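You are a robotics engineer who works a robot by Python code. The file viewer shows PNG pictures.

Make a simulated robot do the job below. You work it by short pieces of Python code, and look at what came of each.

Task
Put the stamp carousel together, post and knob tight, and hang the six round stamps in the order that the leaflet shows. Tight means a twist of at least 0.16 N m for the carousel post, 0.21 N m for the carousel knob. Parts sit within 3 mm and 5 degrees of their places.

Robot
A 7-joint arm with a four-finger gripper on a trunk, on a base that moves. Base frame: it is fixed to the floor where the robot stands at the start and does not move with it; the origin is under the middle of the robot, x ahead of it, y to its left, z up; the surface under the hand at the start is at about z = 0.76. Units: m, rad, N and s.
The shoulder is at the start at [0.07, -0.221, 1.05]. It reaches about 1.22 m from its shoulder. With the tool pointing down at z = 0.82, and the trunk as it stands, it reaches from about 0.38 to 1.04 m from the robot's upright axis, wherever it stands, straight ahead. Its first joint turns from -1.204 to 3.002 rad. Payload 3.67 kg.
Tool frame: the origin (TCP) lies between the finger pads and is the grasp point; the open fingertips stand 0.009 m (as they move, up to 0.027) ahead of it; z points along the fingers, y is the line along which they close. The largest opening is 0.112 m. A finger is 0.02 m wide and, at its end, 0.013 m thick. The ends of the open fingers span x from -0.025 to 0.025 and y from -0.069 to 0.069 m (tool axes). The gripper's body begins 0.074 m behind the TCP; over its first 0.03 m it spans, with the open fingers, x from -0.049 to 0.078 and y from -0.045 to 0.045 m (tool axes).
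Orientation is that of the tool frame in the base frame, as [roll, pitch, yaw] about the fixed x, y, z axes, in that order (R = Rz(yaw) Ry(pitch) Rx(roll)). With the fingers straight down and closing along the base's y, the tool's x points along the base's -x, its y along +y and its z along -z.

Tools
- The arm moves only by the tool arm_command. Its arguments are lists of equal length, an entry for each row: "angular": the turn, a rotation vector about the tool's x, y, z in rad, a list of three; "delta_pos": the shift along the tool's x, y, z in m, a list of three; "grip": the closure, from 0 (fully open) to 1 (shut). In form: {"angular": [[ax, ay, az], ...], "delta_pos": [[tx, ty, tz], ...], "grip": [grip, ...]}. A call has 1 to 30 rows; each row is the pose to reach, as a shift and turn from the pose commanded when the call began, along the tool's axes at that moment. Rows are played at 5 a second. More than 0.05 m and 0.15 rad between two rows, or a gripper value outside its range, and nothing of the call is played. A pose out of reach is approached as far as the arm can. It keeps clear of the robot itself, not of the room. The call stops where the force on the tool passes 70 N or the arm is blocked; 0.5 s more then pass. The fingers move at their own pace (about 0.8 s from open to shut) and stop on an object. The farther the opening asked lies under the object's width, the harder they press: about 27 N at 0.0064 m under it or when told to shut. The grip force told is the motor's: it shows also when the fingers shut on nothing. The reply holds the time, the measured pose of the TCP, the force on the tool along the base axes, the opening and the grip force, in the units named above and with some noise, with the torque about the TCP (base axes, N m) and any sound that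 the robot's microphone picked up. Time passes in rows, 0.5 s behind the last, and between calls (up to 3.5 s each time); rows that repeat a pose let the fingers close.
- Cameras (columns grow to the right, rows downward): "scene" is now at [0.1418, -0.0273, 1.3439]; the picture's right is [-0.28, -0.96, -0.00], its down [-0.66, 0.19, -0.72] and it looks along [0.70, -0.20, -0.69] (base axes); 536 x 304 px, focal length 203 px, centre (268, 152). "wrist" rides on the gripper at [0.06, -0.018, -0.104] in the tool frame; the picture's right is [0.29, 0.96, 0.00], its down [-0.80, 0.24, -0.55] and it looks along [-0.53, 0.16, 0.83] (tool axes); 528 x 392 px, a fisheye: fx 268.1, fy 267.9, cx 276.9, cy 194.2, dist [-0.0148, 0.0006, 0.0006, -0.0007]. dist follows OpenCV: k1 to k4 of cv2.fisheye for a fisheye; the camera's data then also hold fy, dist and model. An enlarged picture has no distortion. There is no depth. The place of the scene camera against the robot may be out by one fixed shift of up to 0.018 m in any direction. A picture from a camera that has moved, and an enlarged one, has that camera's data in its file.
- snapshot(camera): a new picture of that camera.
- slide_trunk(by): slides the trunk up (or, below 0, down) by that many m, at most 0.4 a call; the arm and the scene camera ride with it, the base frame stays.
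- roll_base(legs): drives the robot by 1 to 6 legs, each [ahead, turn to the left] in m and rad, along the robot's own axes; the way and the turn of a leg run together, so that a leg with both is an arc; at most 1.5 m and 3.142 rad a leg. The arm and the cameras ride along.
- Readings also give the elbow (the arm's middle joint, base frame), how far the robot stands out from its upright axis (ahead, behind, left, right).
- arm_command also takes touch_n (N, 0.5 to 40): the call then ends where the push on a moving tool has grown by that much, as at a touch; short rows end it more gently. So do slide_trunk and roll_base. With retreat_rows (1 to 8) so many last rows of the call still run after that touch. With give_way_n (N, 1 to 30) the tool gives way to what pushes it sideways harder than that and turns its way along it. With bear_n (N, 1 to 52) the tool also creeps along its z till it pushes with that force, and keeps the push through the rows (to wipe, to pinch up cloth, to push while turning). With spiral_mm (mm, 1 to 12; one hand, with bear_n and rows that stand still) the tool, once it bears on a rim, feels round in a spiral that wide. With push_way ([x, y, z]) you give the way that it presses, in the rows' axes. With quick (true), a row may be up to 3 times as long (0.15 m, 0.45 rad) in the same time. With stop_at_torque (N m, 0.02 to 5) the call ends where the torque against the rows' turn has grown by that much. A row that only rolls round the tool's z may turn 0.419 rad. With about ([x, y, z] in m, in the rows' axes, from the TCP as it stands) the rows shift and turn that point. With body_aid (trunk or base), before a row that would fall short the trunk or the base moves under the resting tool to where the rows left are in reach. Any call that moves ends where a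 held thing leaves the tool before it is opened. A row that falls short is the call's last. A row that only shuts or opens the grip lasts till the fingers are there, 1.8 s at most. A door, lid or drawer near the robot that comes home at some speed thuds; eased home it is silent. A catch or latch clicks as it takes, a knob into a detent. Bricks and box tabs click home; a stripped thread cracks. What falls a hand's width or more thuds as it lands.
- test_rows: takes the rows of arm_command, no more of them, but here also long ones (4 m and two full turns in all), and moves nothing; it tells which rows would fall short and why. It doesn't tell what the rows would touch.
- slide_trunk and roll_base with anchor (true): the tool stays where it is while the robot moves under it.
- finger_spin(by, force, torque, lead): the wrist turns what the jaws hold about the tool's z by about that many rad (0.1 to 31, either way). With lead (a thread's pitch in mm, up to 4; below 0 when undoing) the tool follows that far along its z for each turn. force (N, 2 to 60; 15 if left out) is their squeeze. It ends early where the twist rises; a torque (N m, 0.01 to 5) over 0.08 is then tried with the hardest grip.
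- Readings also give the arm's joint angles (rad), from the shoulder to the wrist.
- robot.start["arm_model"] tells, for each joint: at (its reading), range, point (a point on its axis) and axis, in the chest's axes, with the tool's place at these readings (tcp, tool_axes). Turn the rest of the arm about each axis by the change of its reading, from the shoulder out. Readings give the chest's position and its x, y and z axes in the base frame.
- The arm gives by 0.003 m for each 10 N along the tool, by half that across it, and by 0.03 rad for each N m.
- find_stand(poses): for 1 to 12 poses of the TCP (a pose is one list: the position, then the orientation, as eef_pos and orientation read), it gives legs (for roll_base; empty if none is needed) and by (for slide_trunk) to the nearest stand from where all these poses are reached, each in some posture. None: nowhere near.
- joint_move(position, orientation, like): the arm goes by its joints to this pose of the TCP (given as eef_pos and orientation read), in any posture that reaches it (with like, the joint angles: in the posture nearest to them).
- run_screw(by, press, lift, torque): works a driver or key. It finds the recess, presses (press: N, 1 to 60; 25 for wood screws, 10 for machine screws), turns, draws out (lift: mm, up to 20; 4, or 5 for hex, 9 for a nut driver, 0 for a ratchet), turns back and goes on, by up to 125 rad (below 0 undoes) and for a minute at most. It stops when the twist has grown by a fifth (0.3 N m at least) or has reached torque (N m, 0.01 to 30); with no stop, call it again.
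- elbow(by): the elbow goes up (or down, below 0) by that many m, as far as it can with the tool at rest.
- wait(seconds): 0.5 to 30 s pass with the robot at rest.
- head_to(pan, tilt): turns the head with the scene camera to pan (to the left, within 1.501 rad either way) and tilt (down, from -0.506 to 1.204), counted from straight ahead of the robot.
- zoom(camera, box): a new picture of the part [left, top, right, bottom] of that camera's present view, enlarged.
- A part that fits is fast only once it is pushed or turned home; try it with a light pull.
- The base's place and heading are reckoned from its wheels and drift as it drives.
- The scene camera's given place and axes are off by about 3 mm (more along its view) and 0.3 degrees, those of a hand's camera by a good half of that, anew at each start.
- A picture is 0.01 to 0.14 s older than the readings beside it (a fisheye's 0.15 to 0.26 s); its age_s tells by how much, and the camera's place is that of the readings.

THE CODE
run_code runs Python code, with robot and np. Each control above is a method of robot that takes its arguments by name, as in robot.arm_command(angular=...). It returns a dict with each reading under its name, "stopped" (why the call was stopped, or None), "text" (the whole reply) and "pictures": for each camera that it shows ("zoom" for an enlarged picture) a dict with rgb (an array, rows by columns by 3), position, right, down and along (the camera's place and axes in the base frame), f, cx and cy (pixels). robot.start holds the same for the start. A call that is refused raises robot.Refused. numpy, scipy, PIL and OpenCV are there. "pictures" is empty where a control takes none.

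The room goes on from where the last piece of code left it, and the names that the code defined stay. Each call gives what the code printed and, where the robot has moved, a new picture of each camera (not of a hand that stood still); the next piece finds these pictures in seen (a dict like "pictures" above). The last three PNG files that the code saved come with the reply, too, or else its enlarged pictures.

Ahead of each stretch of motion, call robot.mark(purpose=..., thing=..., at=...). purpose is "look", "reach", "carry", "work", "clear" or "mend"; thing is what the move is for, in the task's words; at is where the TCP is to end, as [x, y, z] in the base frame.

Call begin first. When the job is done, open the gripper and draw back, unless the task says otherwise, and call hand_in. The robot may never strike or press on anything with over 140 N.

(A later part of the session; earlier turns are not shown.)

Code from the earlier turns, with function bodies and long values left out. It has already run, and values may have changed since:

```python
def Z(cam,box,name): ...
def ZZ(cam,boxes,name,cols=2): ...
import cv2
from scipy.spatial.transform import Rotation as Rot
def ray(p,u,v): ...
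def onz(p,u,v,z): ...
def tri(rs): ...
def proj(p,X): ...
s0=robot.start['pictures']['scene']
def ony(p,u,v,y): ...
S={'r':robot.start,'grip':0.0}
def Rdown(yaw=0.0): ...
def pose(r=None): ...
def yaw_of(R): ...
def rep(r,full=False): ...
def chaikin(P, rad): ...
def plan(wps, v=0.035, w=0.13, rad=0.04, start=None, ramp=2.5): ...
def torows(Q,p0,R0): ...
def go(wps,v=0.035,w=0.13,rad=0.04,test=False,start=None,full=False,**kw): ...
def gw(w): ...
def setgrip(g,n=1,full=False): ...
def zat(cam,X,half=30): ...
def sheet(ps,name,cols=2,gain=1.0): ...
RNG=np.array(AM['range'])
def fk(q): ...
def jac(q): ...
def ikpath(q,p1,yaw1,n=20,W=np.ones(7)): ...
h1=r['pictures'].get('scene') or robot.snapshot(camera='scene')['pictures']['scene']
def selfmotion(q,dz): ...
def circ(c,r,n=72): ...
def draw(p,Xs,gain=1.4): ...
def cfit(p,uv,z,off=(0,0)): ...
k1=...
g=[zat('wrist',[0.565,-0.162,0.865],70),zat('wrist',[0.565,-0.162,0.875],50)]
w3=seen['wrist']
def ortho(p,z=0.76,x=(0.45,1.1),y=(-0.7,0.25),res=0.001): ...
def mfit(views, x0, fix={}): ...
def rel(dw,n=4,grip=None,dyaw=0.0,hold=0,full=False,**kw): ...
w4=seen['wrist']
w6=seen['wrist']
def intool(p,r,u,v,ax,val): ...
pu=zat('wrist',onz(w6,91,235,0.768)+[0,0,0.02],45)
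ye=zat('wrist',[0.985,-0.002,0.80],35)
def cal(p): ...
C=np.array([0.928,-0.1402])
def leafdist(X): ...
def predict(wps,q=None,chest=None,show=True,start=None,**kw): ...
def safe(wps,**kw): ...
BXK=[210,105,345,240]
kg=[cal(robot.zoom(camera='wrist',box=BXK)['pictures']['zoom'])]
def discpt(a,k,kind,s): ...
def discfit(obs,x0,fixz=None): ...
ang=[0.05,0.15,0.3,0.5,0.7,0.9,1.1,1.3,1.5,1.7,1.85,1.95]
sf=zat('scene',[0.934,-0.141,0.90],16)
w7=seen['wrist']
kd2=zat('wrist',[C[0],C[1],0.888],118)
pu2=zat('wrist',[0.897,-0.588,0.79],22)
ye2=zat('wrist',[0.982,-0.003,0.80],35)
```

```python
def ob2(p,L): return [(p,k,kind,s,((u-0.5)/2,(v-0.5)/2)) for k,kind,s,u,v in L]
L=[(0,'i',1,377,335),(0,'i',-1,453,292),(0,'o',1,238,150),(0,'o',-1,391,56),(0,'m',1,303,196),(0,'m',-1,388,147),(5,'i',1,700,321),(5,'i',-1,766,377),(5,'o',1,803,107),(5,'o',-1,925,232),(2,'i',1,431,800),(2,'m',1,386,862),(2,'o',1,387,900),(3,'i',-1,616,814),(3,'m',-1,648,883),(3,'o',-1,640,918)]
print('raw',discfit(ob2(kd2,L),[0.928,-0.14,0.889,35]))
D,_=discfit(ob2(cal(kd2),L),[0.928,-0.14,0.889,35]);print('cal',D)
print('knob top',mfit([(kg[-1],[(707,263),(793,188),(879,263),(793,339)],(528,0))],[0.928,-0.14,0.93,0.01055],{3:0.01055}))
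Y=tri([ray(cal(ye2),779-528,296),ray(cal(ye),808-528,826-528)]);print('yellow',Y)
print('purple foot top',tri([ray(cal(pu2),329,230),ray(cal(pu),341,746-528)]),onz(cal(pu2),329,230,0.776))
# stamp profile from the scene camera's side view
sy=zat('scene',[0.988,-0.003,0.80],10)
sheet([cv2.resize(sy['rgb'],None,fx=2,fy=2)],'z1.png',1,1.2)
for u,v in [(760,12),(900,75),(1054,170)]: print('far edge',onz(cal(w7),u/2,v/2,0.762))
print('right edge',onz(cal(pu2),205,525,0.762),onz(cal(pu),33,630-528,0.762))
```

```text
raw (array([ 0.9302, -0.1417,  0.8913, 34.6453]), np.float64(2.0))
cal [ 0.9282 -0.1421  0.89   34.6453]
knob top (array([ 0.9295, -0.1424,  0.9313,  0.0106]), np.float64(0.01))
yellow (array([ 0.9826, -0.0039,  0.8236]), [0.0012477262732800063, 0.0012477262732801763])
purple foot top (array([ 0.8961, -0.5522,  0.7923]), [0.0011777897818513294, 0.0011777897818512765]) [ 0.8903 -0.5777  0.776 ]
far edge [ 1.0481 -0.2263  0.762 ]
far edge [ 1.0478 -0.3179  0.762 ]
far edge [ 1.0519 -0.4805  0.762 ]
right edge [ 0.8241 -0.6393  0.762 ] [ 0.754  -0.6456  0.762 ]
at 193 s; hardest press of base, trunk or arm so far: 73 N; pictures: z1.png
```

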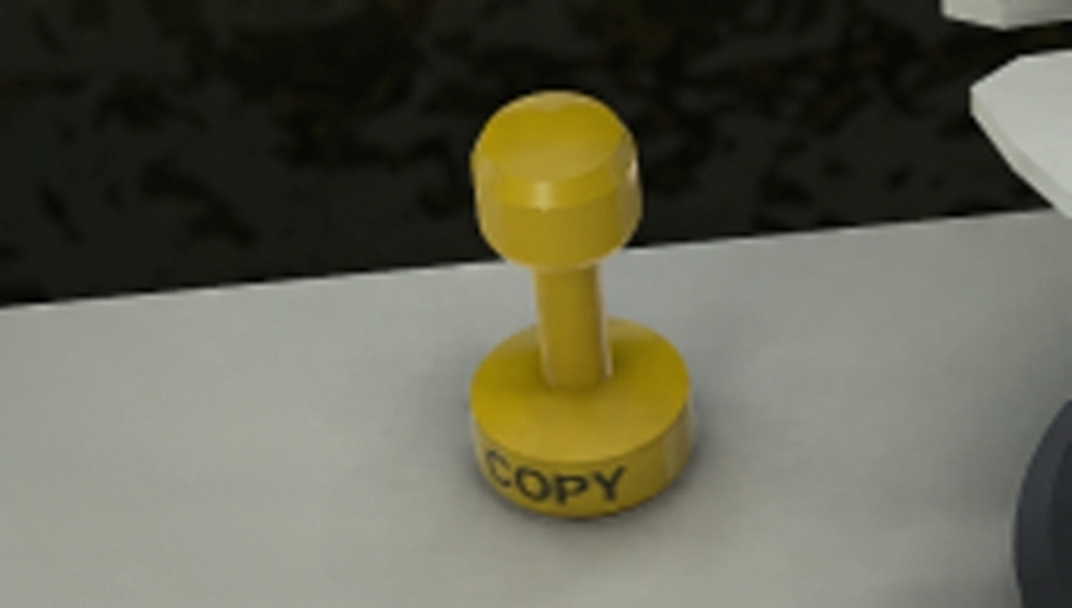

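```python
SB=np.array([0.004,-0.002,0.007])
def scal(p):
    q=dict(p);q['position']=np.array(p['position'])-SB;return q
ps=scal(sy)
ft=mfit([(ps,[(u/2,v/2) for u,v in[(470,398),(500,444),(580,461),(660,432),(690,385),(660,331),(500,345)]],(0,0))],[0.983,-0.003,0.776,0.017],{2:0.775});print('foot top',ft)
cx,cy=ft[0][:2]
for n,pts,r0 in [('foot bottom',[(480,470),(520,506),(585,517),(650,497),(692,445)],0.017),('head bottom',[(479,228),(510,259),(560,267),(610,254),(641,215)],0.0125),('head chamfer',[(472,160),(500,199),(555,209),(610,192),(637,150)],0.0125),('top',[(484,140),(553,90),(622,132),(553,182)],0.01)]:
    print(n,mfit([(ps,[(u/2,v/2) for u,v in pts],(0,0))],[cx,cy,0.8,r0],{0:cx,1:cy}))
print('neck',np.linalg.norm(onz(ps,538/2,300/2,0.795)-onz(ps,603/2,295/2,0.795)))
C=np.array([0.928,-0.1413]);TH=34.6
ST={'blue':[0.594,-0.098],'yellow':[0.982,-0.003],'red':[0.600,0.027],'purple':[0.893,-0.582],'green':[0.675,-0.075],'orange':[0.562,-0.356]}
HD={n:np.radians(TH-60*i) for i,n in enumerate(ST)}
def slot(n,r_,z,dh=0): h=HD[n]+np.radians(dh);return [C[0]+r_*np.cos(h),C[1]+r_*np.sin(h),z]
S['yaw']=yaw_of(pose()[1])[2]-2*np.pi;S['grip']=gw(0.0468);print(np.degrees(S['yaw']))
R_=np.radians
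def trips():
    T={}
    T['to blue']=[([0.9273,-0.1414,0.99],R_(-175)),([0.87,-0.02,0.99],R_(-130)),([0.66,-0.02,0.95],R_(-50)),(ST['blue']+[0.92],R_(-15)),(ST['blue']+[0.835],0)]
    T['blue']=[(ST['blue']+[0.94],0),([0.68,-0.03,0.95],R_(10)),([0.95,-0.02,0.94],R_(30)),(slot('blue',0.10,0.935),HD['blue']),(slot('blue',0.0525,0.935),HD['blue'])]
    T['to yellow']=[(slot('blue',0.0525,0.96),None),(ST['yellow']+[0.95],0),(ST['yellow']+[0.835],0)]
    T['yellow']=[(ST['yellow']+[0.94],0),(slot('yellow',0.10,0.94,45),R_(-10)),(slot('yellow',0.10,0.935),HD['yellow']),(slot('yellow',0.0525,0.935),HD['yellow'])]
    T['to red']=[(slot('yellow',0.0525,0.99),None),([0.85,0,0.99],R_(-50)),(ST['red']+[0.93],HD['red']),(ST['red']+[0.835],None)]
    T['red']=[(ST['red']+[0.95],None),([0.85,-0.05,1.04],None),(slot('red',0.10,1.04),None),(slot('red',0.10,0.935),None),(slot('red',0.0525,0.935),None)]
    T['to purple']=[(slot('red',0.0525,0.96),None),(ST['purple']+[0.95],R_(-95)),(ST['purple']+[0.835],None)]
    T['purple']=[(ST['purple']+[0.935],None),([0.88,-0.3,0.935],HD['purple']),(slot('purple',0.085,0.935),None),(slot('purple',0.0525,0.935),None)]
    T['to green']=[(slot('purple',0.0525,0.98),None),([0.87,-0.03,0.98],R_(-160)),([0.69,-0.03,0.95],R_(-180)),(ST['green']+[0.9],None),(ST['green']+[0.835],None)]
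    T['green']=[(ST['green']+[0.9],None),([0.72,-0.03,0.935],None),([0.82,-0.05,0.935],HD['green']),(slot('green',0.09,0.935),None),(slot('green',0.0525,0.935),None)]
    T['to orange']=[(slot('green',0.0525,0.96),None),([0.80,-0.03,0.96],R_(-215)),([0.58,-0.05,0.95],R_(-240)),(ST['orange']+[0.92],HD['orange']),(ST['orange']+[0.835],None)]
    T['orange']=[(ST['orange']+[0.9],None),([0.57,-0.02,0.93],None),([0.8,0.0,0.935],None),(slot('orange',0.11,0.935),None),(slot('orange',0.0525,0.935),None)]
    return T
for up in (0,0.07):
    q=np.array(S['r']['joint angles']);print('--- up',up)
    for n,w_ in trips().items():
        if n=='to purple' and up: q=selfmotion(q,up)
        print(n,end=':');y_keep=S['yaw'];q=predict(w_,q=q)
        ys=[x[1] for x in w_ if x[1] is not None]
        if ys:S['yaw']=ys[-1]
    S['yaw']=yaw_of(pose()[1])[2]-2*np.pi
```

```text
foot top (array([ 0.9809, -0.0059,  0.775 ,  0.018 ]), np.float64(0.4))
foot bottom (array([ 0.9809, -0.0059,  0.7626,  0.0179]), np.float64(0.39))
head bottom (array([ 0.9809, -0.0059,  0.8126,  0.0131]), np.float64(0.29))
head chamfer (array([ 0.9809, -0.0059,  0.7752,  0.0535]), np.float64(8.66))
top (array([ 0.9809, -0.0059,  0.8289,  0.0111]), np.float64(0.3))
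neck 0.0105204029976479
-186.41712730546521
--- up 0
to blue:  pred n 28 q [ 1.84  0.69  0.99  2.3   1.45  1.13 -1.57] elbow [ 0.559 -0.531  1.265] | min elbow y -0.540 forearm-leaf 0.125 hand-leaf 0.027 joint margin 0.19 hand y -0.195 |q6| 1.13 hand x 1.024
blue:  pred n 20 q [ 1.77  0.47  1.2   1.34  1.82  1.34 -2.94] elbow [ 0.621 -0.426  1.256] | min elbow y -0.541 forearm-leaf 0.114 hand-leaf 0.031 joint margin 0.03 hand y -0.201 |q6| 1.14 hand x 1.061
to yellow:  pred n 11 q [ 1.67  0.26  1.14  1.19  1.82  1.23 -2.28] elbow [ 0.658 -0.326  1.207] | min elbow y -0.427 forearm-leaf 0.057 hand-leaf 0.122 joint margin 0.06 hand y -0.201 |q6| 1.23 hand x 1.039
yellow:  pred n 12 q [ 1.82  0.52  1.11  1.34  1.87  1.3  -1.96] elbow [ 0.606 -0.45   1.273] | min elbow y -0.450 forearm-leaf 0.062 hand-leaf 0.099 joint margin 0.66 hand y -0.239 |q6| 1.24 hand x 1.082
to red:  pred n 20 q [1.96 0.32 0.91 2.18 1.6  0.93 0.07] elbow [ 0.622 -0.36   1.342] | min elbow y -0.451 forearm-leaf 0.132 hand-leaf 0.090 joint margin 0.31 hand y -0.228 |q6| 0.93 hand x 1.041
red:  pred n 23 q [ 1.92  0.58  0.98  1.49  1.91  1.22 -0.89] elbow [ 0.579 -0.483  1.308] | min elbow y -0.510 forearm-leaf 0.124 hand-leaf 0.058 joint margin 0.31 hand y -0.295 |q6| 0.94 hand x 0.987
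to purple:  pred n 18 q [ 1.85  0.99  0.87  1.32  1.85  1.17 -1.27] elbow [ 0.45  -0.643  1.236] | min elbow y -0.649 forearm-leaf 0.017 hand-leaf 0.068 joint margin 0.69 hand y -0.636 |q6| 1.17 hand x 0.983
purple:  pred n 17 q [2.   0.58 0.91 1.63 1.93 1.16 0.25] elbow [ 0.568 -0.484  1.338] | min elbow y -0.648 forearm-leaf 0.022 hand-leaf 0.020 joint margin 0.72 hand y -0.636 |q6| 1.15 hand x 0.953
to green:  pred n 16 q [2.07 0.44 0.71 2.11 1.71 0.82 1.42] elbow [ 0.584 -0.421  1.379] | min elbow y -0.486 forearm-leaf 0.072 hand-leaf 0.026 joint margin 0.39 hand y -0.238 |q6| 0.82 hand x 0.953
green:  pred n 12 q [2.07 0.45 0.79 1.63 2.05 1.05 1.32] elbow [ 0.583 -0.424  1.38 ] | min elbow y -0.433 forearm-leaf 0.074 hand-leaf 0.025 joint margin 0.39 hand y -0.183 |q6| 0.83 hand x 0.979
to orange:  pred n 24 q [2.5  0.76 0.02 2.36 1.56 0.6  2.58] elbow [ 0.406 -0.578  1.454] | min elbow y -0.584 forearm-leaf 0.116 hand-leaf 0.035 joint margin 0.09 hand y -0.449 |q6| 0.60 hand x 0.979
orange:  pred n 25 q [2.06 0.33 0.74 1.48 2.17 1.04 2.28] elbow [ 0.603 -0.368  1.383] | min elbow y -0.580 forearm-leaf 0.135 hand-leaf 0.039 joint margin 0.03 hand y -0.449 |q6| 0.60 hand x 0.980
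--- up 0.07
to blue:  pred n 28 q [ 1.84  0.69  0.99  2.3   1.45  1.13 -1.57] elbow [ 0.559 -0.531  1.265] | min elbow y -0.540 forearm-leaf 0.125 hand-leaf 0.027 joint margin 0.19 hand y -0.195 |q6| 1.13 hand x 1.024
blue:  pred n 20 q [ 1.77  0.47  1.2   1.34  1.82  1.34 -2.94] elbow [ 0.621 -0.426  1.256] | min elbow y -0.541 forearm-leaf 0.114 hand-leaf 0.031 joint margin 0.03 hand y -0.201 |q6| 1.14 hand x 1.061
to yellow:  pred n 11 q [ 1.67  0.26  1.14  1.19  1.82  1.23 -2.28] elbow [ 0.658 -0.326  1.207] | min elbow y -0.427 forearm-leaf 0.057 hand-leaf 0.122 joint margin 0.06 hand y -0.201 |q6| 1.23 hand x 1.039
yellow:  pred n 12 q [ 1.82  0.52  1.11  1.34  1.87  1.3  -1.96] elbow [ 0.606 -0.45   1.273] | min elbow y -0.450 forearm-leaf 0.062 hand-leaf 0.099 joint margin 0.66 hand y -0.239 |q6| 1.24 hand x 1.082
to red:  pred n 20 q [1.96 0.32 0.91 2.18 1.6  0.93 0.07] elbow [ 0.622 -0.36   1.342] | min elbow y -0.451 forearm-leaf 0.132 hand-leaf 0.090 joint margin 0.31 hand y -0.228 |q6| 0.93 hand x 1.041
red:  pred n 23 q [ 1.92  0.58  0.98  1.49  1.91  1.22 -0.89] elbow [ 0.579 -0.483  1.308] | min elbow y -0.510 forearm-leaf 0.124 hand-leaf 0.058 joint margin 0.31 hand y -0.295 |q6| 0.94 hand x 0.987
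to purple:  pred n 18 q [ 2.01  0.88  0.54  1.32  2.07  1.02 -1.34] elbow [ 0.474 -0.612  1.291] | min elbow y -0.617 forearm-leaf 0.027 hand-leaf 0.068 joint margin 0.71 hand y -0.636 |q6| 1.02 hand x 0.983
purple:  pred n 17 q [2.19 0.39 0.55 1.63 2.25 0.92 0.09] elbow [ 0.564 -0.403  1.431] | min elbow y -0.617 forearm-leaf 0.032 hand-leaf 0.020 joint margin 0.61 hand y -0.636 |q6| 0.89 hand x 0.953
to green:  pred n 16 q [2.31 0.02 0.33 2.11 2.31 0.35 1.02] elbow [ 0.555 -0.22   1.5  ] | min elbow y -0.406 forearm-leaf 0.072 hand-leaf 0.026 joint margin 0.39 hand y -0.238 |q6| 0.35 hand x 0.953
green:  pred n 12 q [2.26 0.17 0.39 1.63 2.55 0.78 1.02] elbow [ 0.567 -0.297  1.475] | min elbow y -0.297 forearm-leaf 0.074 hand-leaf 0.025 joint margin 0.30 hand y -0.183 |q6| 0.36 hand x 0.979
to orange:  pred n 24 q [ 2.44  0.23 -0.23  2.36  2.71  0.05  1.61] elbow [ 0.503 -0.347  1.534] | min elbow y -0.352 forearm-leaf 0.117 hand-leaf 0.035 joint margin 0.04 hand y -0.449 |q6| 0.05 hand x 0.979
orange:  pred n 25 q [ 2.25 -0.05  0.2   1.48  2.97  0.78  1.78] elbow [ 0.574 -0.188  1.472] | min elbow y -0.350 forearm-leaf 0.139 hand-leaf 0.039 joint margin -0.20 hand y -0.449 |q6| 0.06 hand x 0.980
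at 193 s; hardest press of base, trunk or arm so far: 73 N; pictures: none, as the robot has not moved
```

```python
for yy in (-0.675,-0.69):
    print('room corner',ony(scal(h1),400/2,50/2,yy),ony(scal(h1),385/2,400/2,yy),ony(scal(s0),1040/3,80/3,yy))
sheet([cv2.resize(w['rgb'],None,fx=2,fy=2) for w in (w6,w4)],'z1.png',1,2.0)
sw=zat('scene',[1.05,-0.2,0.95],55);sheet([cv2.resize(sw['rgb'],None,fx=2,fy=2)],'z2.png',1,1.5)
sheet([cv2.resize(w['rgb'],None,fx=2,fy=2) for w in (w3,)],'z3.png',1,2.0)
```

```text
room corner [ 1.0674 -0.675   2.2466] [ 1.08   -0.675   1.2845] [ 1.0679 -0.675   1.1114]
room corner [ 1.0915 -0.69    2.2672] [ 1.1044 -0.69    1.2809] [ 1.0894 -0.69    1.1062]
at 193 s; hardest press of base, trunk or arm so far: 73 N; pictures: z1.png, z2.png, z3.png
```

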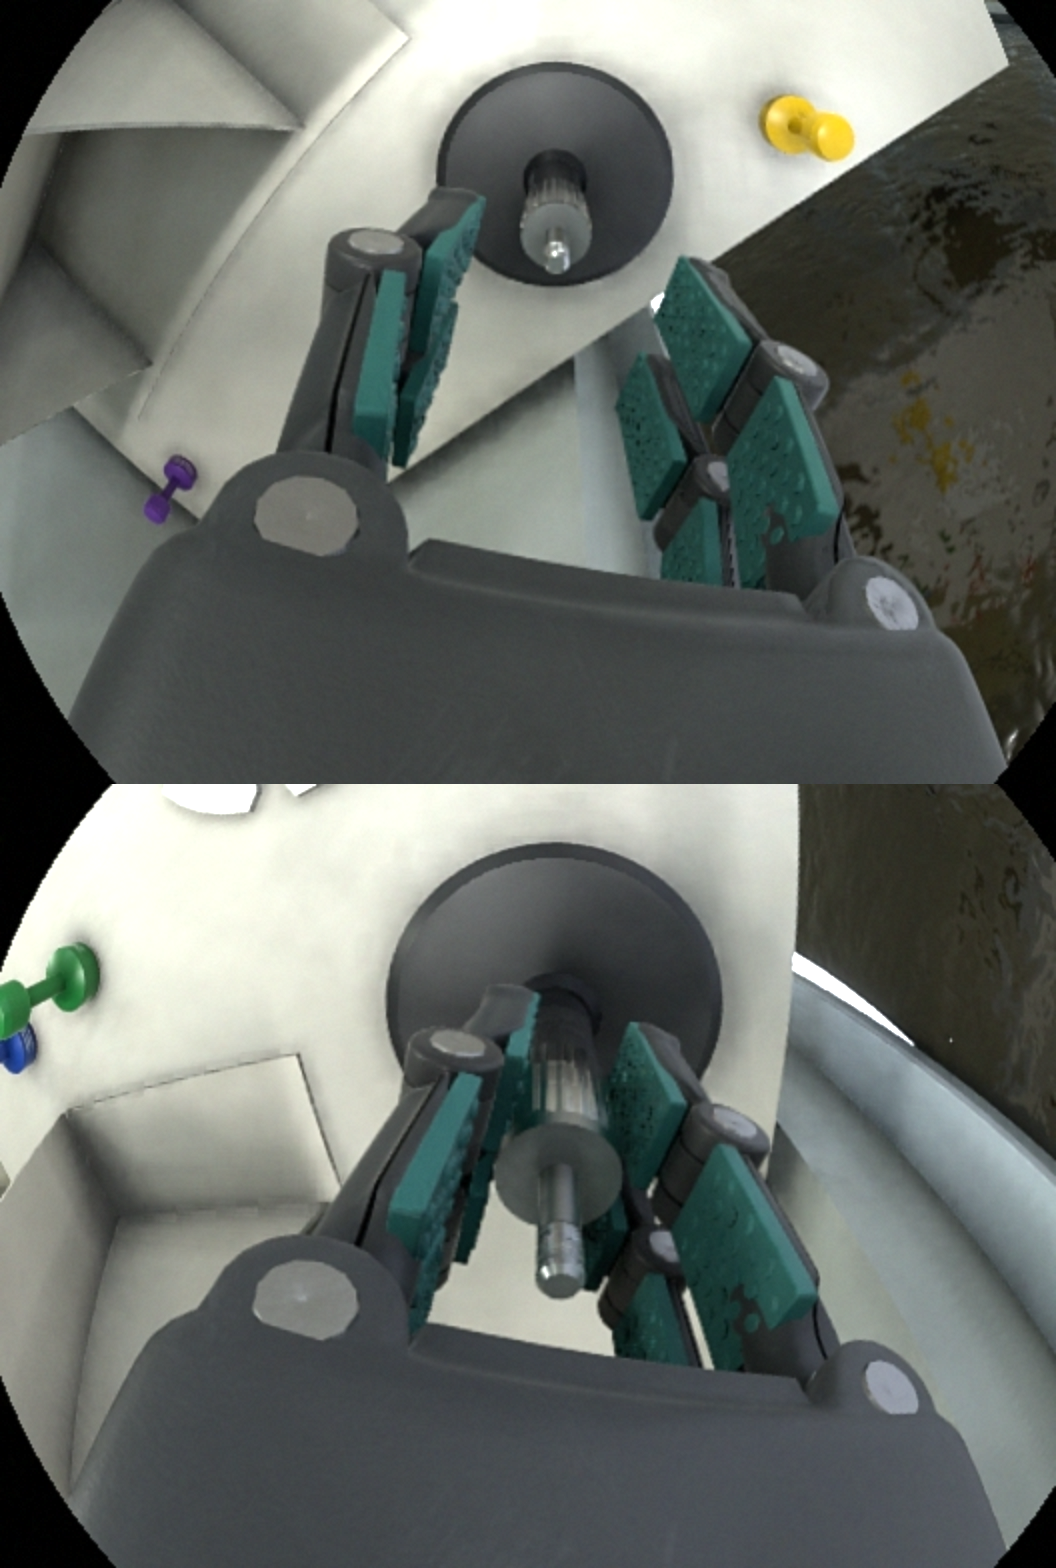

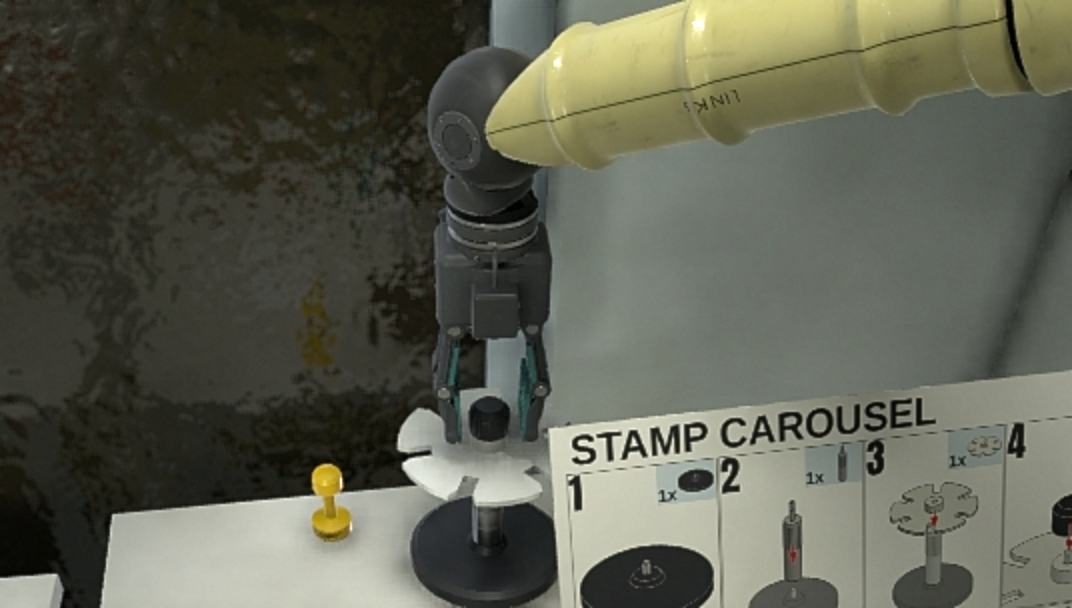

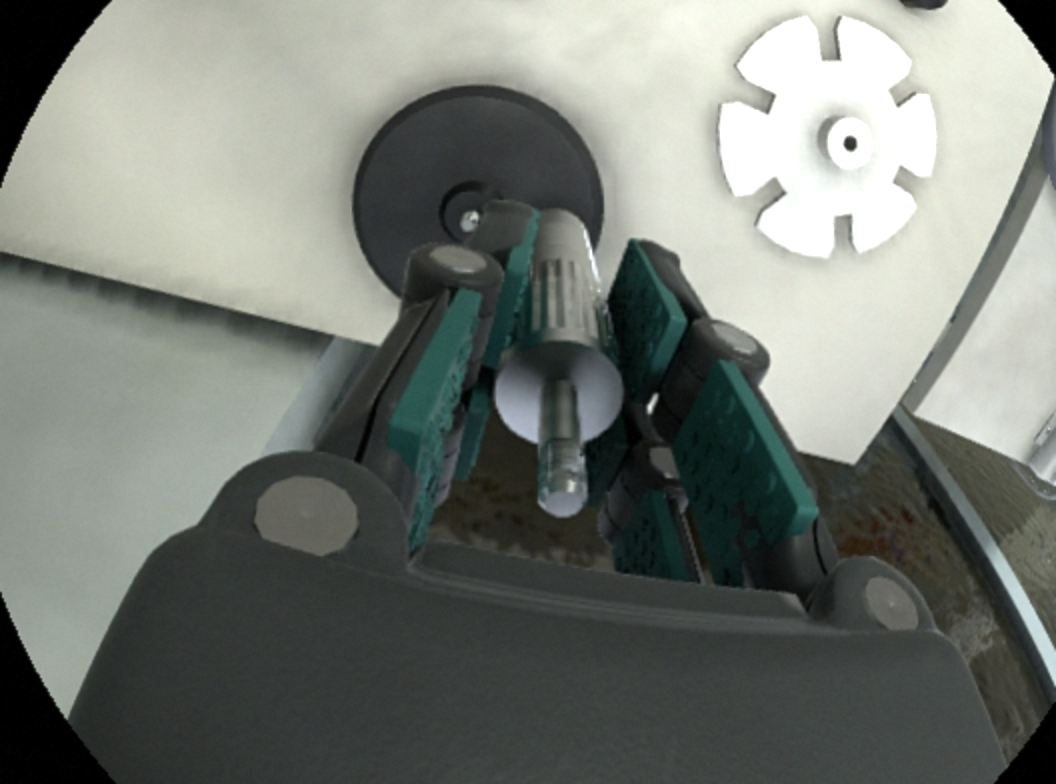

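```python
def tri2(rs):
    A=np.zeros((2,2));b_=np.zeros(2);L=[]
    for o,d in rs:
        d=d[:2]/np.linalg.norm(d[:2]);M=np.eye(2)-np.outer(d,d);A+=M;b_+=M@o[:2];L.append((o[:2],M))
    x=np.linalg.solve(A,b_);return x,[np.linalg.norm(M@(x-o)).round(4) for o,M in L]
print(tri2([ray(cal(w6),578/2,400/2),ray(cal(w3),298/2,395/2),ray(cal(w4),850/2,(1240-784)/2),ray(scal(sw),552/2,300/2)]))
print(tri2([ray(cal(w6),578/2,400/2),ray(cal(w4),850/2,(1240-784)/2),ray(scal(sw),552/2,300/2),ray(cal(w7),745/2,13/2)]))
print('frame',tri2([ray(cal(w6),650/2,308/2),ray(cal(w4),870/2,(1017-784)/2),ray(scal(sw),485/2,370/2)]))
```

```text
(array([ 1.0271, -0.2074]), [np.float64(0.0055), np.float64(0.0011), np.float64(0.0025), np.float64(0.0022)])
(array([ 1.0332, -0.2093]), [np.float64(0.0037), np.float64(0.0065), np.float64(0.0018), np.float64(0.0044)])
frame (array([ 1.0815, -0.1605]), [np.float64(0.0028), np.float64(0.0008), np.float64(0.002)])
at 193 s; hardest press of base, trunk or arm so far: 73 N; pictures: none, as the robot has not moved
```

```python
we=robot.zoom(camera='wrist',box=[325,0,425,50])['pictures']['zoom']
print(we['position'])
sheet([cv2.resize(we['rgb'],None,fx=2,fy=2)],'z1.png',1,2.5)
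for p,(u,v),z0,cc in [(g[1],(763-528,270),0.860,(0.5682,-0.1633))]:
    o,d_=ray(p,u,v);ts=np.linspace(0,0.2,20001);P=o+ts[:,None]*d_;k=np.argmax(np.linalg.norm(P[:,:2]-cc,axis=1)<0.0042);print('step height',P[k][2]-z0)
```

```text
[ 0.9891 -0.1306  1.0391]
step height 0.018168610498071947
at 193 s; hardest press of base, trunk or arm so far: 73 N; pictures: z1.png
```

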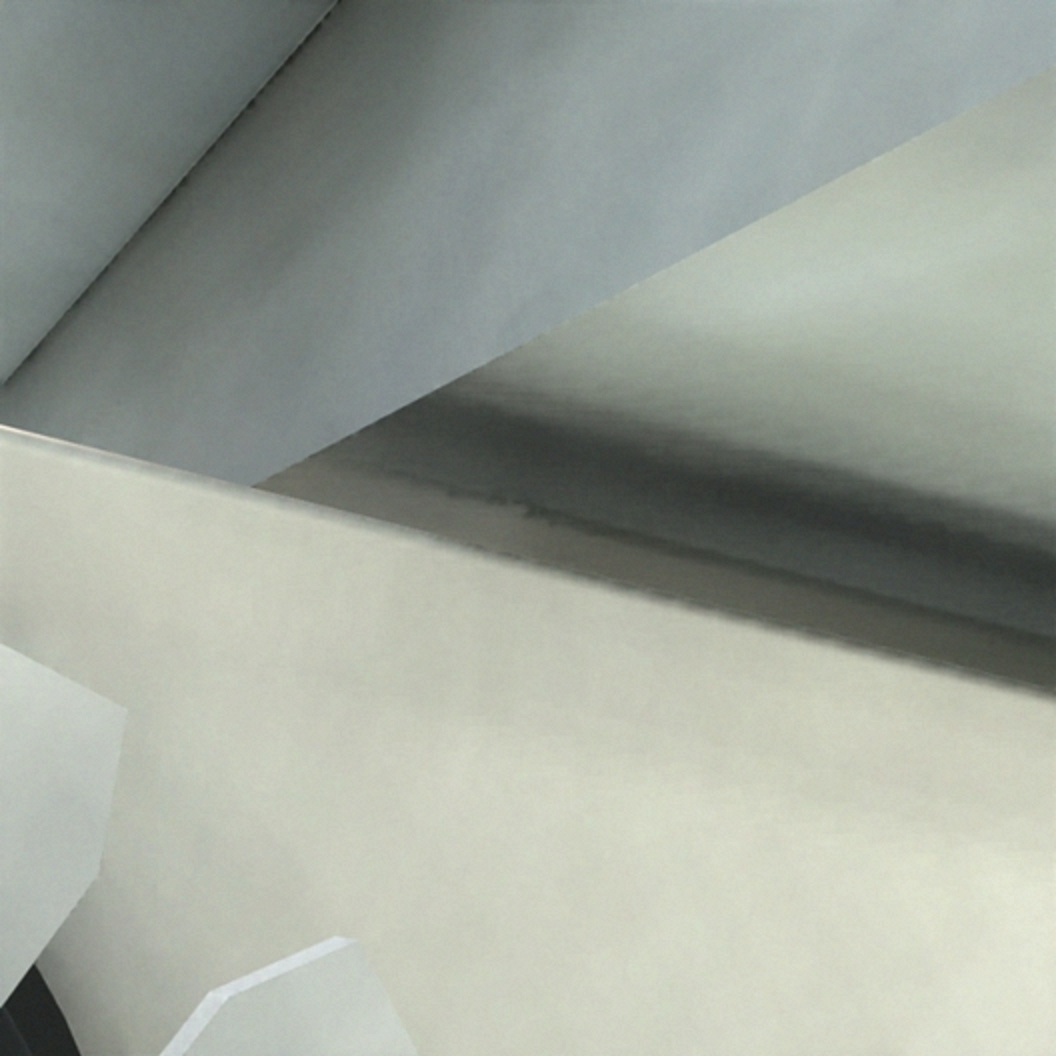

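```python
for uv in [(1054,69),(640,284),(255,487)]:
    o,d_=ray(cal(we),uv[0]/2,uv[1]/2);print(np.degrees(np.arctan2(d_[1],d_[0])),tri2([(o,d_),ray(scal(sw),555/2,250/2)]))
for uv in [(340,2),(5,383)]:
    o,d_=ray(cal(we),uv[0]/2,uv[1]/2);print('concave',np.degrees(np.arctan2(d_[1],d_[0])),tri2([(o,d_),ray(scal(k1[0]),254,70)]))
print('table edge',onz(cal(we),250/2,487/2,0.762),onz(cal(we),1050/2,700/2,0.762))
se=zat('scene',[1.05,-0.21,1.2],25);sheet([cv2.resize(se['rgb'],None,fx=2,fy=2)],'z2.png',1,1.8)
for n,w_,uv in [('w6',w6,(578,400)),('w3',w3,(298,395)),('w4',w4,(850,1240-784))]:
    o,d_=ray(cal(w_),uv[0]/2,uv[1]/2);print(n,o,np.degrees(np.arctan2(d_[1],d_[0])),tri2([(o,d_),ray(cal(we),1054/2,69/2)]))
```

```text
-56.15853483342218 (array([ 1.0422, -0.2133]), [np.float64(0.0), np.float64(0.0)])
-56.103843417229875 (array([ 1.0423, -0.2133]), [np.float64(0.0), np.float64(0.0)])
-56.18418522784155 (array([ 1.0421, -0.2132]), [np.float64(0.0), np.float64(0.0)])
concave -36.116849763774454 (array([ 1.1055, -0.2174]), [np.float64(0.0), np.float64(0.0)])
concave -35.95501306405184 (array([ 1.1065, -0.2176]), [np.float64(0.0), np.float64(0.0)])
table edge [ 1.0322 -0.198   0.762 ] [ 1.0309 -0.3052  0.762 ]
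w6 [ 0.8799 -0.1025  1.0781] -33.72677273728367 (array([ 1.0393, -0.2088]), [np.float64(0.0), np.float64(0.0)])
w3 [ 0.8464 -0.1221  1.0467] -25.59435551317629 (array([ 1.0448, -0.2171]), [np.float64(0.0), np.float64(0.0)])
w4 [ 0.9353 -0.0818  0.9772] -54.782478283413305 (array([ 1.3089, -0.611 ]), [np.float64(0.0), np.float64(0.0)])
at 193 s; hardest press of base, trunk or arm so far: 73 N; pictures: z2.png
```

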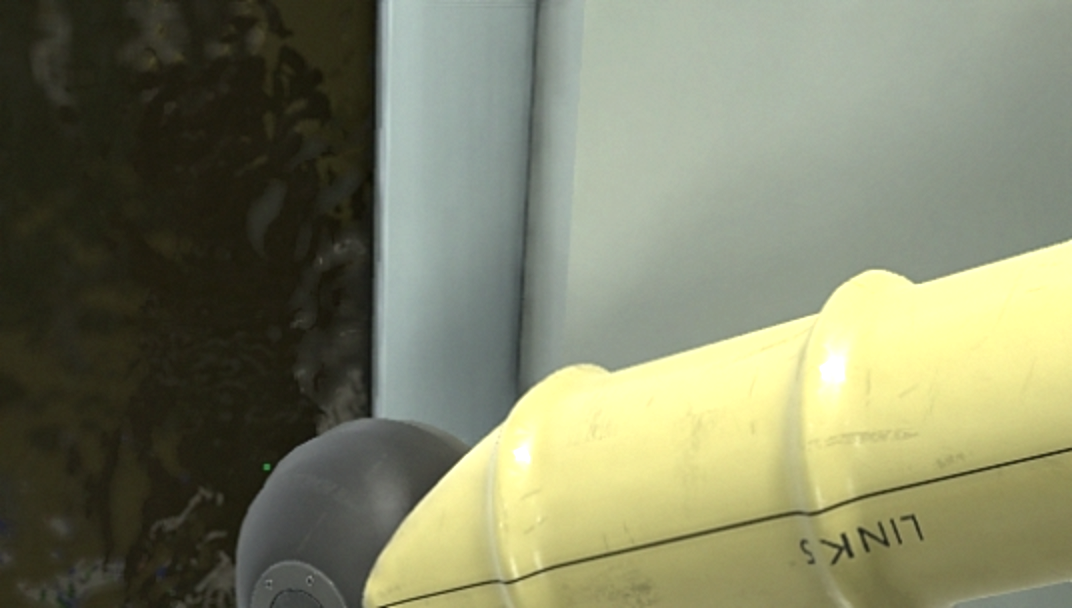

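```python
def ikpath(q,p1,yaw1,n=20):
    q=np.array(q,float);p0,R0,_,_=fk(q);y0=yaw_of(Rot.from_matrix(R0))[2]
    for s in np.linspace(0,1,n+1)[1:]:
        pt=p0+(p1-p0)*s;Rt=Rdown(y0+(yaw1-y0)*s)
        for it in range(3):
            p,R,_,_=fk(q);e=np.r_[pt-p,(Rt*Rot.from_matrix(R).inv()).as_rotvec()];W=np.ones(7);J0=jac(q)
            for k in range(2):
                J=J0*W;dq=W*(J.T@np.linalg.solve(J@J.T+1e-6*np.eye(6),e))
                bad=((q+dq>RNG[:,1])&(dq>0))|((q+dq<RNG[:,0])&(dq<0))
                if not bad.any():break
                W[bad]=0
            q=q+dq
    return q
HD={n:R_(a) for n,a in zip(ST,[TH-120,TH-180,TH-240,TH-300,TH-240,TH-300])}
def trips():
    T={}
    T['to blue']=[([0.9273,-0.1414,0.985],R_(-178)),([0.87,-0.02,0.985],R_(-155)),([0.66,-0.03,0.95],R_(-110)),(ST['blue']+[0.92],R_(-90)),(ST['blue']+[0.84],None)]
    T['blue']=[(ST['blue']+[0.94],None),([0.68,-0.04,0.99],None),([0.86,-0.06,1.01],None),(slot('blue',0.105,1.0),HD['blue']),(slot('blue',0.105,0.935),HD['blue']),(slot('blue',0.0525,0.935),HD['blue'])]
    T['to yellow']=[(slot('blue',0.0525,0.98),None),(ST['yellow']+[0.98],R_(-90)),(ST['yellow']+[0.84],None)]
    T['yellow']=[(ST['yellow']+[0.90],None),(slot('yellow',0.115,0.935,-100),R_(-105)),(slot('yellow',0.10,0.935,-50),R_(-130)),(slot('yellow',0.085,0.935),HD['yellow']),(slot('yellow',0.0525,0.935),HD['yellow'])]
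    T['to red']=[(slot('yellow',0.0525,0.98),None),([0.87,0,0.98],R_(-165)),(ST['red']+[0.93],HD['red']),(ST['red']+[0.84],None)]
    T['red']=[(ST['red']+[0.93],None),(slot('red',0.2,0.935),None),(slot('red',0.0525,0.935),None)]
    T['to purple']=[(slot('red',0.0525,0.98),None),(ST['purple']+[0.97],R_(-180)),(ST['purple']+[0.84],None)]
    T['purple']=[(ST['purple']+[0.95],None),([0.89,-0.3,1.03],R_(-210)),(slot('purple',0.105,1.03),HD['purple']),(slot('purple',0.105,0.935),None),(slot('purple',0.0525,0.935),None),(slot('purple',0.0525,0.93,60),HD['purple']+R_(60)),(slot('purple',0.0525,0.93,120),HD['purple']+R_(120))]
    T['to green']=[(slot('purple',0.0525,0.98,120),None),([0.87,-0.03,0.98],R_(-160)),([0.69,-0.03,0.95],R_(-180)),(ST['green']+[0.9],None),(ST['green']+[0.84],None)]
    T['green']=[(ST['green']+[0.9],None),([0.72,-0.03,0.935],None),([0.82,-0.05,0.935],HD['green']),(slot('green',0.09,0.935),None),(slot('green',0.0525,0.935),None)]
    T['to orange']=[(slot('green',0.0525,0.96),None),([0.80,-0.03,0.96],R_(-215)),([0.58,-0.05,0.95],R_(-240)),(ST['orange']+[0.92],HD['orange']),(ST['orange']+[0.84],None)]
    T['orange']=[(ST['orange']+[0.9],None),([0.57,-0.02,0.93],None),([0.8,0.0,0.935],None),(slot('orange',0.11,0.935),None),(slot('orange',0.0525,0.935),None)]
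    return T
for up0,up in ((0.06,0.1),(0.1,0.06)):
    q=selfmotion(S['r']['joint angles'],up0);print('--- up',up0,up,q)
    for n,w_ in trips().items():
        if n=='to purple' and up: q=selfmotion(q,up);print('raised',q,fk(q)[2][3]+S['r']['chest position'])
        print(n,end=':');q=predict(w_,q=q)
        ys=[x[1] for x in w_ if x[1] is not None]
        if ys:S['yaw']=ys[-1]
    S['yaw']=yaw_of(pose()[1])[2]-2*np.pi
```

```text
--- up 0.06 0.1 [2.1023 0.3635 0.6505 1.497  2.2237 1.0019 0.8124]
to blue:  pred n 19 q [2.11 0.49 0.68 2.3  1.56 0.82 0.02] elbow [ 0.565 -0.448  1.39 ] | min elbow y -0.465 forearm-leaf 0.128 hand-leaf 0.028 joint margin 0.19 hand y -0.195 |q6| 0.82 hand x 1.024
blue:  pred n 22 q [ 1.99  0.54  0.86  1.49  2.    1.15 -0.92] elbow [ 0.579 -0.465  1.339] | min elbow y -0.494 forearm-leaf 0.130 hand-leaf 0.029 joint margin 0.19 hand y -0.298 |q6| 0.82 hand x 0.987
to yellow:  pred n 13 q [ 1.79  0.19  0.9   1.19  2.05  1.1  -0.77] elbow [ 0.657 -0.294  1.264] | min elbow y -0.467 forearm-leaf 0.083 hand-leaf 0.100 joint margin 0.60 hand y -0.247 |q6| 1.10 hand x 1.029
yellow:  pred n 14 q [2.13 0.47 0.68 1.63 2.12 1.   0.17] elbow [ 0.566 -0.438  1.399] | min elbow y -0.452 forearm-leaf 0.088 hand-leaf 0.007 joint margin 0.60 hand y -0.248 |q6| 0.98 hand x 1.029
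to red:  pred n 19 q [ 2.37 -0.17  0.48  2.18  2.29  0.29  1.73] elbow [ 0.529 -0.119  1.515] | min elbow y -0.440 forearm-leaf 0.117 hand-leaf 0.040 joint margin 0.23 hand y -0.238 |q6| 0.29 hand x 0.956
red:  pred n 14 q [2.21 0.27 0.52 1.63 2.36 0.86 1.15] elbow [ 0.573 -0.346  1.449] | min elbow y -0.346 forearm-leaf 0.092 hand-leaf 0.025 joint margin 0.25 hand y -0.183 |q6| 0.30 hand x 0.979
raised [ 2.3241 -0.0618  0.1372  1.6304  3.0517  0.6956  0.6515] [ 0.5516 -0.1849  1.5016]
to purple:  pred n 20 q [ 2.14  0.57  0.01  1.32  2.71  0.79 -0.18] elbow [ 0.538 -0.503  1.377] | min elbow y -0.503 forearm-leaf 0.047 hand-leaf 0.039 joint margin -0.19 hand y -0.629 |q6| 0.70 hand x 0.988
purple:  pred n 41 q [2.16 0.42 0.59 1.63 2.2  0.94 0.12] elbow [ 0.566 -0.414  1.418] | min elbow y -0.503 forearm-leaf 0.052 hand-leaf 0.039 joint margin 0.00 hand y -0.629 |q6| 0.79 hand x 0.994
to green:  pred n 16 q [2.31 0.06 0.36 2.11 2.22 0.39 1.1 ] elbow [ 0.556 -0.242  1.497] | min elbow y -0.417 forearm-leaf 0.074 hand-leaf 0.026 joint margin 0.39 hand y -0.238 |q6| 0.39 hand x 0.953
green:  pred n 12 q [2.25 0.21 0.43 1.63 2.48 0.81 1.06] elbow [ 0.569 -0.314  1.467] | min elbow y -0.314 forearm-leaf 0.076 hand-leaf 0.025 joint margin 0.38 hand y -0.183 |q6| 0.40 hand x 0.979
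to orange:  pred n 23 q [ 2.45  0.24 -0.22  2.36  2.6   0.06  1.71] elbow [ 0.497 -0.351  1.538] | min elbow y -0.360 forearm-leaf 0.117 hand-leaf 0.034 joint margin 0.09 hand y -0.449 |q6| 0.06 hand x 0.979
orange:  pred n 25 q [2.23 0.03 0.3  1.48 2.79 0.8  1.91] elbow [ 0.581 -0.226  1.465] | min elbow y -0.357 forearm-leaf 0.139 hand-leaf 0.041 joint margin 0.01 hand y -0.449 |q6| 0.08 hand x 0.980
--- up 0.1 0.06 [2.1821 0.2405 0.4592 1.497  2.4592 0.8898 0.6786]
to blue:  pred n 19 q [2.25 0.3  0.5  2.3  1.67 0.57 0.  ] elbow [ 0.559 -0.361  1.463] | min elbow y -0.391 forearm-leaf 0.128 hand-leaf 0.028 joint margin 0.19 hand y -0.195 |q6| 0.57 hand x 1.024
blue:  pred n 22 q [ 2.06  0.48  0.72  1.49  2.12  1.07 -0.97] elbow [ 0.579 -0.439  1.372] | min elbow y -0.470 forearm-leaf 0.131 hand-leaf 0.029 joint margin 0.19 hand y -0.298 |q6| 0.58 hand x 0.987
to yellow:  pred n 13 q [ 1.85  0.14  0.77  1.19  2.19  1.03 -0.81] elbow [ 0.654 -0.272  1.29 ] | min elbow y -0.441 forearm-leaf 0.094 hand-leaf 0.100 joint margin 0.55 hand y -0.247 |q6| 1.03 hand x 1.029
yellow:  pred n 14 q [2.21 0.36 0.51 1.63 2.3  0.89 0.06] elbow [ 0.563 -0.389  1.441] | min elbow y -0.401 forearm-leaf 0.089 hand-leaf 0.007 joint margin 0.55 hand y -0.248 |q6| 0.85 hand x 1.029
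to red:  pred n 19 q [ 2.41 -0.27  0.42  2.18  2.71  0.22  1.35] elbow [ 0.504 -0.071  1.523] | min elbow y -0.392 forearm-leaf 0.117 hand-leaf 0.040 joint margin 0.13 hand y -0.238 |q6| 0.22 hand x 0.956
red:  pred n 14 q [2.28 0.13 0.34 1.63 2.63 0.76 0.96] elbow [ 0.564 -0.278  1.483] | min elbow y -0.278 forearm-leaf 0.092 hand-leaf 0.025 joint margin 0.14 hand y -0.183 |q6| 0.23 hand x 0.979
raised [ 2.3241 -0.0622  0.1368  1.6304  3.0524  0.6956  0.6509] [ 0.5515 -0.1847  1.5016]
to purple:  pred n 20 q [ 2.14  0.57  0.01  1.32  2.71  0.79 -0.18] elbow [ 0.538 -0.503  1.377] | min elbow y -0.503 forearm-leaf 0.047 hand-leaf 0.039 joint margin -0.19 hand y -0.629 |q6| 0.70 hand x 0.988
purple:  pred n 41 q [2.16 0.42 0.59 1.63 2.2  0.94 0.12] elbow [ 0.566 -0.414  1.419] | min elbow y -0.503 forearm-leaf 0.052 hand-leaf 0.039 joint margin 0.00 hand y -0.629 |q6| 0.79 hand x 0.994
to green:  pred n 16 q [2.31 0.06 0.36 2.11 2.22 0.39 1.1 ] elbow [ 0.556 -0.242  1.497] | min elbow y -0.417 forearm-leaf 0.074 hand-leaf 0.026 joint margin 0.39 hand y -0.238 |q6| 0.39 hand x 0.953
green:  pred n 12 q [2.25 0.21 0.43 1.63 2.48 0.81 1.06] elbow [ 0.569 -0.314  1.467] | min elbow y -0.314 forearm-leaf 0.076 hand-leaf 0.025 joint margin 0.37 hand y -0.183 |q6| 0.40 hand x 0.979
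to orange:  pred n 23 q [ 2.45  0.24 -0.22  2.36  2.6   0.06  1.71] elbow [ 0.497 -0.351  1.538] | min elbow y -0.360 forearm-leaf 0.117 hand-leaf 0.034 joint margin 0.09 hand y -0.449 |q6| 0.06 hand x 0.979
orange:  pred n 25 q [2.23 0.03 0.3  1.48 2.79 0.8  1.9 ] elbow [ 0.581 -0.226  1.465] | min elbow y -0.357 forearm-leaf 0.139 hand-leaf 0.041 joint margin 0.01 hand y -0.449 |q6| 0.08 hand x 0.980
at 193 s; hardest press of base, trunk or arm so far: 73 N; pictures: none, as the robot has not moved
```

```python
HD={n:R_(a) for n,a in zip(ST,[TH-240,TH-300]*3)}
def trips():
    T={}
    T['to blue']=[([0.9273,-0.1414,0.985],R_(-186)),([0.87,-0.01,0.985],R_(-186)),([0.66,-0.02,0.95],R_(-190)),(ST['blue']+[0.92],R_(-195)),(ST['blue']+[0.84],None)]
    T['blue']=[(ST['blue']+[0.94],None),([0.68,-0.02,0.94],HD['blue']),(slot('blue',0.18,0.935,-10),None),(slot('blue',0.10,0.935),None),(slot('blue',0.0525,0.935),None)]
    T['to yellow']=[(slot('blue',0.0525,0.98),None),(ST['yellow']+[0.95],R_(-270)),(ST['yellow']+[0.84],None)]
    T['yellow']=[(ST['yellow']+[0.935],None),(slot('yellow',0.11,0.935),HD['yellow']),(slot('yellow',0.0525,0.935),HD['yellow']),(slot('yellow',0.0525,0.93,60),HD['yellow']+R_(60)),(slot('yellow',0.0525,0.93,120),HD['yellow']+R_(120))]
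    T['to red']=[(slot('yellow',0.0525,0.98,120),None),([0.87,0,0.98],R_(-165)),(ST['red']+[0.93],HD['red']),(ST['red']+[0.84],None)]
    T['red']=[(ST['red']+[0.93],None),(slot('red',0.2,0.935),None),(slot('red',0.0525,0.935),None)]
    T['to purple']=[(slot('red',0.0525,0.98),None),(ST['purple']+[0.97],R_(-180)),(ST['purple']+[0.84],None)]
    T['purple']=[(ST['purple']+[0.95],None),([0.89,-0.3,1.03],R_(-210)),(slot('purple',0.105,1.03),HD['purple']),(slot('purple',0.105,0.935),None),(slot('purple',0.0525,0.935),None),(slot('purple',0.0525,0.93,60),HD['purple']+R_(60)),(slot('purple',0.0525,0.93,120),HD['purple']+R_(120))]
    T['to green']=[(slot('purple',0.0525,0.98,120),None),([0.87,-0.03,0.98],R_(-160)),([0.69,-0.03,0.95],R_(-180)),(ST['green']+[0.9],None),(ST['green']+[0.84],None)]
    T['green']=[(ST['green']+[0.9],None),([0.72,-0.03,0.935],None),([0.82,-0.05,0.935],HD['green']),(slot('green',0.09,0.935),None),(slot('green',0.0525,0.935),None)]
    T['to orange']=[(slot('green',0.0525,0.96),None),([0.80,-0.03,0.96],R_(-215)),([0.58,-0.05,0.95],R_(-240)),(ST['orange']+[0.92],HD['orange']),(ST['orange']+[0.84],None)]
    T['orange']=[(ST['orange']+[0.9],None),([0.57,-0.02,0.93],None),([0.8,0.0,0.935],None),(slot('orange',0.11,0.935),None),(slot('orange',0.0525,0.935),None)]
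    return T
for up0,up in ((0.06,0.03),):
    q=selfmotion(S['r']['joint angles'],up0);print('--- up',up0,up,q)
    for n,w_ in trips().items():
        if n=='to purple' and up: q=selfmotion(q,up);print('raised',q,fk(q)[2][3]+S['r']['chest position'])
        print(n,end=':');q=predict(w_,q=q)
        ys=[x[1] for x in w_ if x[1] is not None]
        if ys:S['yaw']=ys[-1]
    S['yaw']=yaw_of(pose()[1])[2]-2*np.pi
```

```text
--- up 0.06 0.03 [2.1023 0.3635 0.6505 1.497  2.2237 1.0019 0.8124]
to blue:  pred n 19 q [2.35 0.08 0.35 2.3  1.87 0.31 1.71] elbow [ 0.541 -0.249  1.515] | min elbow y -0.390 forearm-leaf 0.128 hand-leaf 0.040 joint margin 0.19 hand y -0.196 |q6| 0.31 hand x 1.024
blue:  pred n 15 q [2.18 0.32 0.58 1.63 2.27 0.9  1.2 ] elbow [ 0.576 -0.367  1.435] | min elbow y -0.367 forearm-leaf 0.096 hand-leaf 0.025 joint margin 0.19 hand y -0.183 |q6| 0.33 hand x 0.979
to yellow:  pred n 15 q [ 1.97 -0.02  0.44  1.19  2.61  0.88  2.13] elbow [ 0.641 -0.194  1.342] | min elbow y -0.370 forearm-leaf 0.117 hand-leaf 0.039 joint margin 0.23 hand y -0.183 |q6| 0.88 hand x 1.032
yellow:  pred n 24 q [2.1  0.49 0.72 1.63 2.07 1.02 0.19] elbow [ 0.568 -0.447  1.386] | min elbow y -0.447 forearm-leaf 0.107 hand-leaf 0.039 joint margin 0.23 hand y -0.238 |q6| 0.86 hand x 1.032
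to red:  pred n 19 q [ 2.34 -0.13  0.5   2.18  2.17  0.33  1.83] elbow [ 0.538 -0.139  1.509] | min elbow y -0.450 forearm-leaf 0.113 hand-leaf 0.039 joint margin 0.28 hand y -0.238 |q6| 0.33 hand x 0.956
red:  pred n 14 q [2.19 0.31 0.56 1.63 2.29 0.89 1.18] elbow [ 0.575 -0.361  1.438] | min elbow y -0.361 forearm-leaf 0.092 hand-leaf 0.025 joint margin 0.29 hand y -0.183 |q6| 0.34 hand x 0.979
raised [2.2481 0.2017 0.4248 1.6304 2.4928 0.8043 1.057 ] [ 0.5687 -0.3115  1.4685]
to purple:  pred n 20 q [2.09 0.78 0.33 1.32 2.27 0.93 0.06] elbow [ 0.494 -0.58   1.33 ] | min elbow y -0.582 forearm-leaf 0.037 hand-leaf 0.039 joint margin 0.36 hand y -0.629 |q6| 0.81 hand x 0.988
purple:  pred n 41 q [2.16 0.42 0.59 1.63 2.2  0.94 0.12] elbow [ 0.566 -0.415  1.418] | min elbow y -0.582 forearm-leaf 0.042 hand-leaf 0.039 joint margin 0.01 hand y -0.629 |q6| 0.79 hand x 0.994
to green:  pred n 16 q [2.31 0.06 0.37 2.11 2.21 0.39 1.1 ] elbow [ 0.556 -0.242  1.497] | min elbow y -0.418 forearm-leaf 0.074 hand-leaf 0.026 joint margin 0.39 hand y -0.238 |q6| 0.39 hand x 0.953
green:  pred n 12 q [2.25 0.21 0.43 1.63 2.48 0.81 1.06] elbow [ 0.569 -0.314  1.467] | min elbow y -0.314 forearm-leaf 0.076 hand-leaf 0.025 joint margin 0.38 hand y -0.183 |q6| 0.40 hand x 0.979
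to orange:  pred n 23 q [ 2.45  0.24 -0.22  2.36  2.6   0.06  1.71] elbow [ 0.497 -0.351  1.538] | min elbow y -0.361 forearm-leaf 0.117 hand-leaf 0.034 joint margin 0.09 hand y -0.449 |q6| 0.06 hand x 0.979
orange:  pred n 25 q [2.23 0.03 0.3  1.48 2.79 0.8  1.9 ] elbow [ 0.58  -0.225  1.465] | min elbow y -0.357 forearm-leaf 0.139 hand-leaf 0.041 joint margin 0.00 hand y -0.449 |q6| 0.08 hand x 0.980
at 193 s; hardest press of base, trunk or arm so far: 73 N; pictures: none, as the robot has not moved
```

```python
def plan(wps,v=0.035,w=0.13,rad=0.04,start=None,ramp=(2.5,3.5)):
    p0,R0=start or pose()
    y0=yaw_of(R0)[2]
    if 'yaw' in S: y0=S['yaw']+(y0-S['yaw']+np.pi)%(2*np.pi)-np.pi
    P=[np.r_[p0,y0,S['grip']]]
    for wp in wps:
        wp=list(wp)+[None]*(3-len(wp))
        P.append(np.r_[wp[0],P[-1][3] if wp[1] is None else wp[1],P[-1][4] if wp[2] is None else wp[2]])
    C_=chaikin(np.array(P),rad)
    D_=np.diff(C_,axis=0)
    ds=np.maximum(np.linalg.norm(D_[:,:3],axis=1)/v,np.abs(D_[:,3])/w)+1e-9
    s=np.r_[0,np.cumsum(ds)];L=s[-1]
    n=max(3,int(np.ceil(L+sum(ramp)/2)));k=min(1,n/sum(ramp))
    sm=lambda x:(lambda y:y*y*(3-2*y))(np.clip(x,0,1))
    tt=np.linspace(0,n,n*20+1);vv=np.minimum(sm(tt/(ramp[0]*k)),sm((n-tt)/(ramp[1]*k)));ss=np.r_[0,np.cumsum((vv[1:]+vv[:-1])/2)];ss=ss/ss[-1]*L
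    return np.stack([np.interp(ss[20::20],s,C_[:,k]) for k in range(5)],1)
def safe(wps,ey=-0.53,**kw):
    predict(wps,**kw);o=S['pred'];assert o[0]>ey and o[1]>0.015 and o[2]>0.012,'too near'
wps=[([0.9273,-0.1414,0.99],R_(-186)),([0.87,-0.01,0.985],R_(-186)),([0.66,-0.02,0.95],R_(-190)),(ST['blue']+[0.93],R_(-195)),(ST['blue']+[0.875],None,gw(0.046))]
rad=[0.02,0.06,0.06,0.03]
safe(wps,rad=rad);go(wps,rad=rad,test=True)
robot.mark(purpose='reach',thing='blue stamp',at=ST['blue']+[0.838])
r=go(wps,rad=rad)
sv=cal(zat('wrist',ST['blue']+[0.815],45));sheet([sv],'z1.png',1,2.0)
```

```text
pred n 19 q [2.17 0.52 0.71 2.32 1.65 0.85 1.8 ] elbow [ 0.547 -0.458  1.412] | min elbow y -0.470 forearm-leaf 0.134 hand-leaf 0.058 joint margin 0.19 hand y -0.196 |q6| 0.85 hand x 1.024
19 every row is in reach
t 197.7 p [ 0.5939 -0.0982  0.8743] tilt/yaw deg [  0.03   0.23 165.1 ] F [0.7, 0.1, -0.3] T [-0.01, -0.01, 0.0] w 0.0468 gf 0.0 stop None
   q [2.178, 0.515, 0.702, 2.323, 1.642, 0.846, 1.806] elbow [0.5472, -0.4543, 1.4142] {"joints allow a turn about the tool's z of": [1.222, -4.712], 'hardest press of base, trunk or arm so far': '73 N', 'stops so far': 1}
at 198 s; hardest press of base, trunk or arm so far: 73 N; pictures: scene, wrist, z1.png
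```

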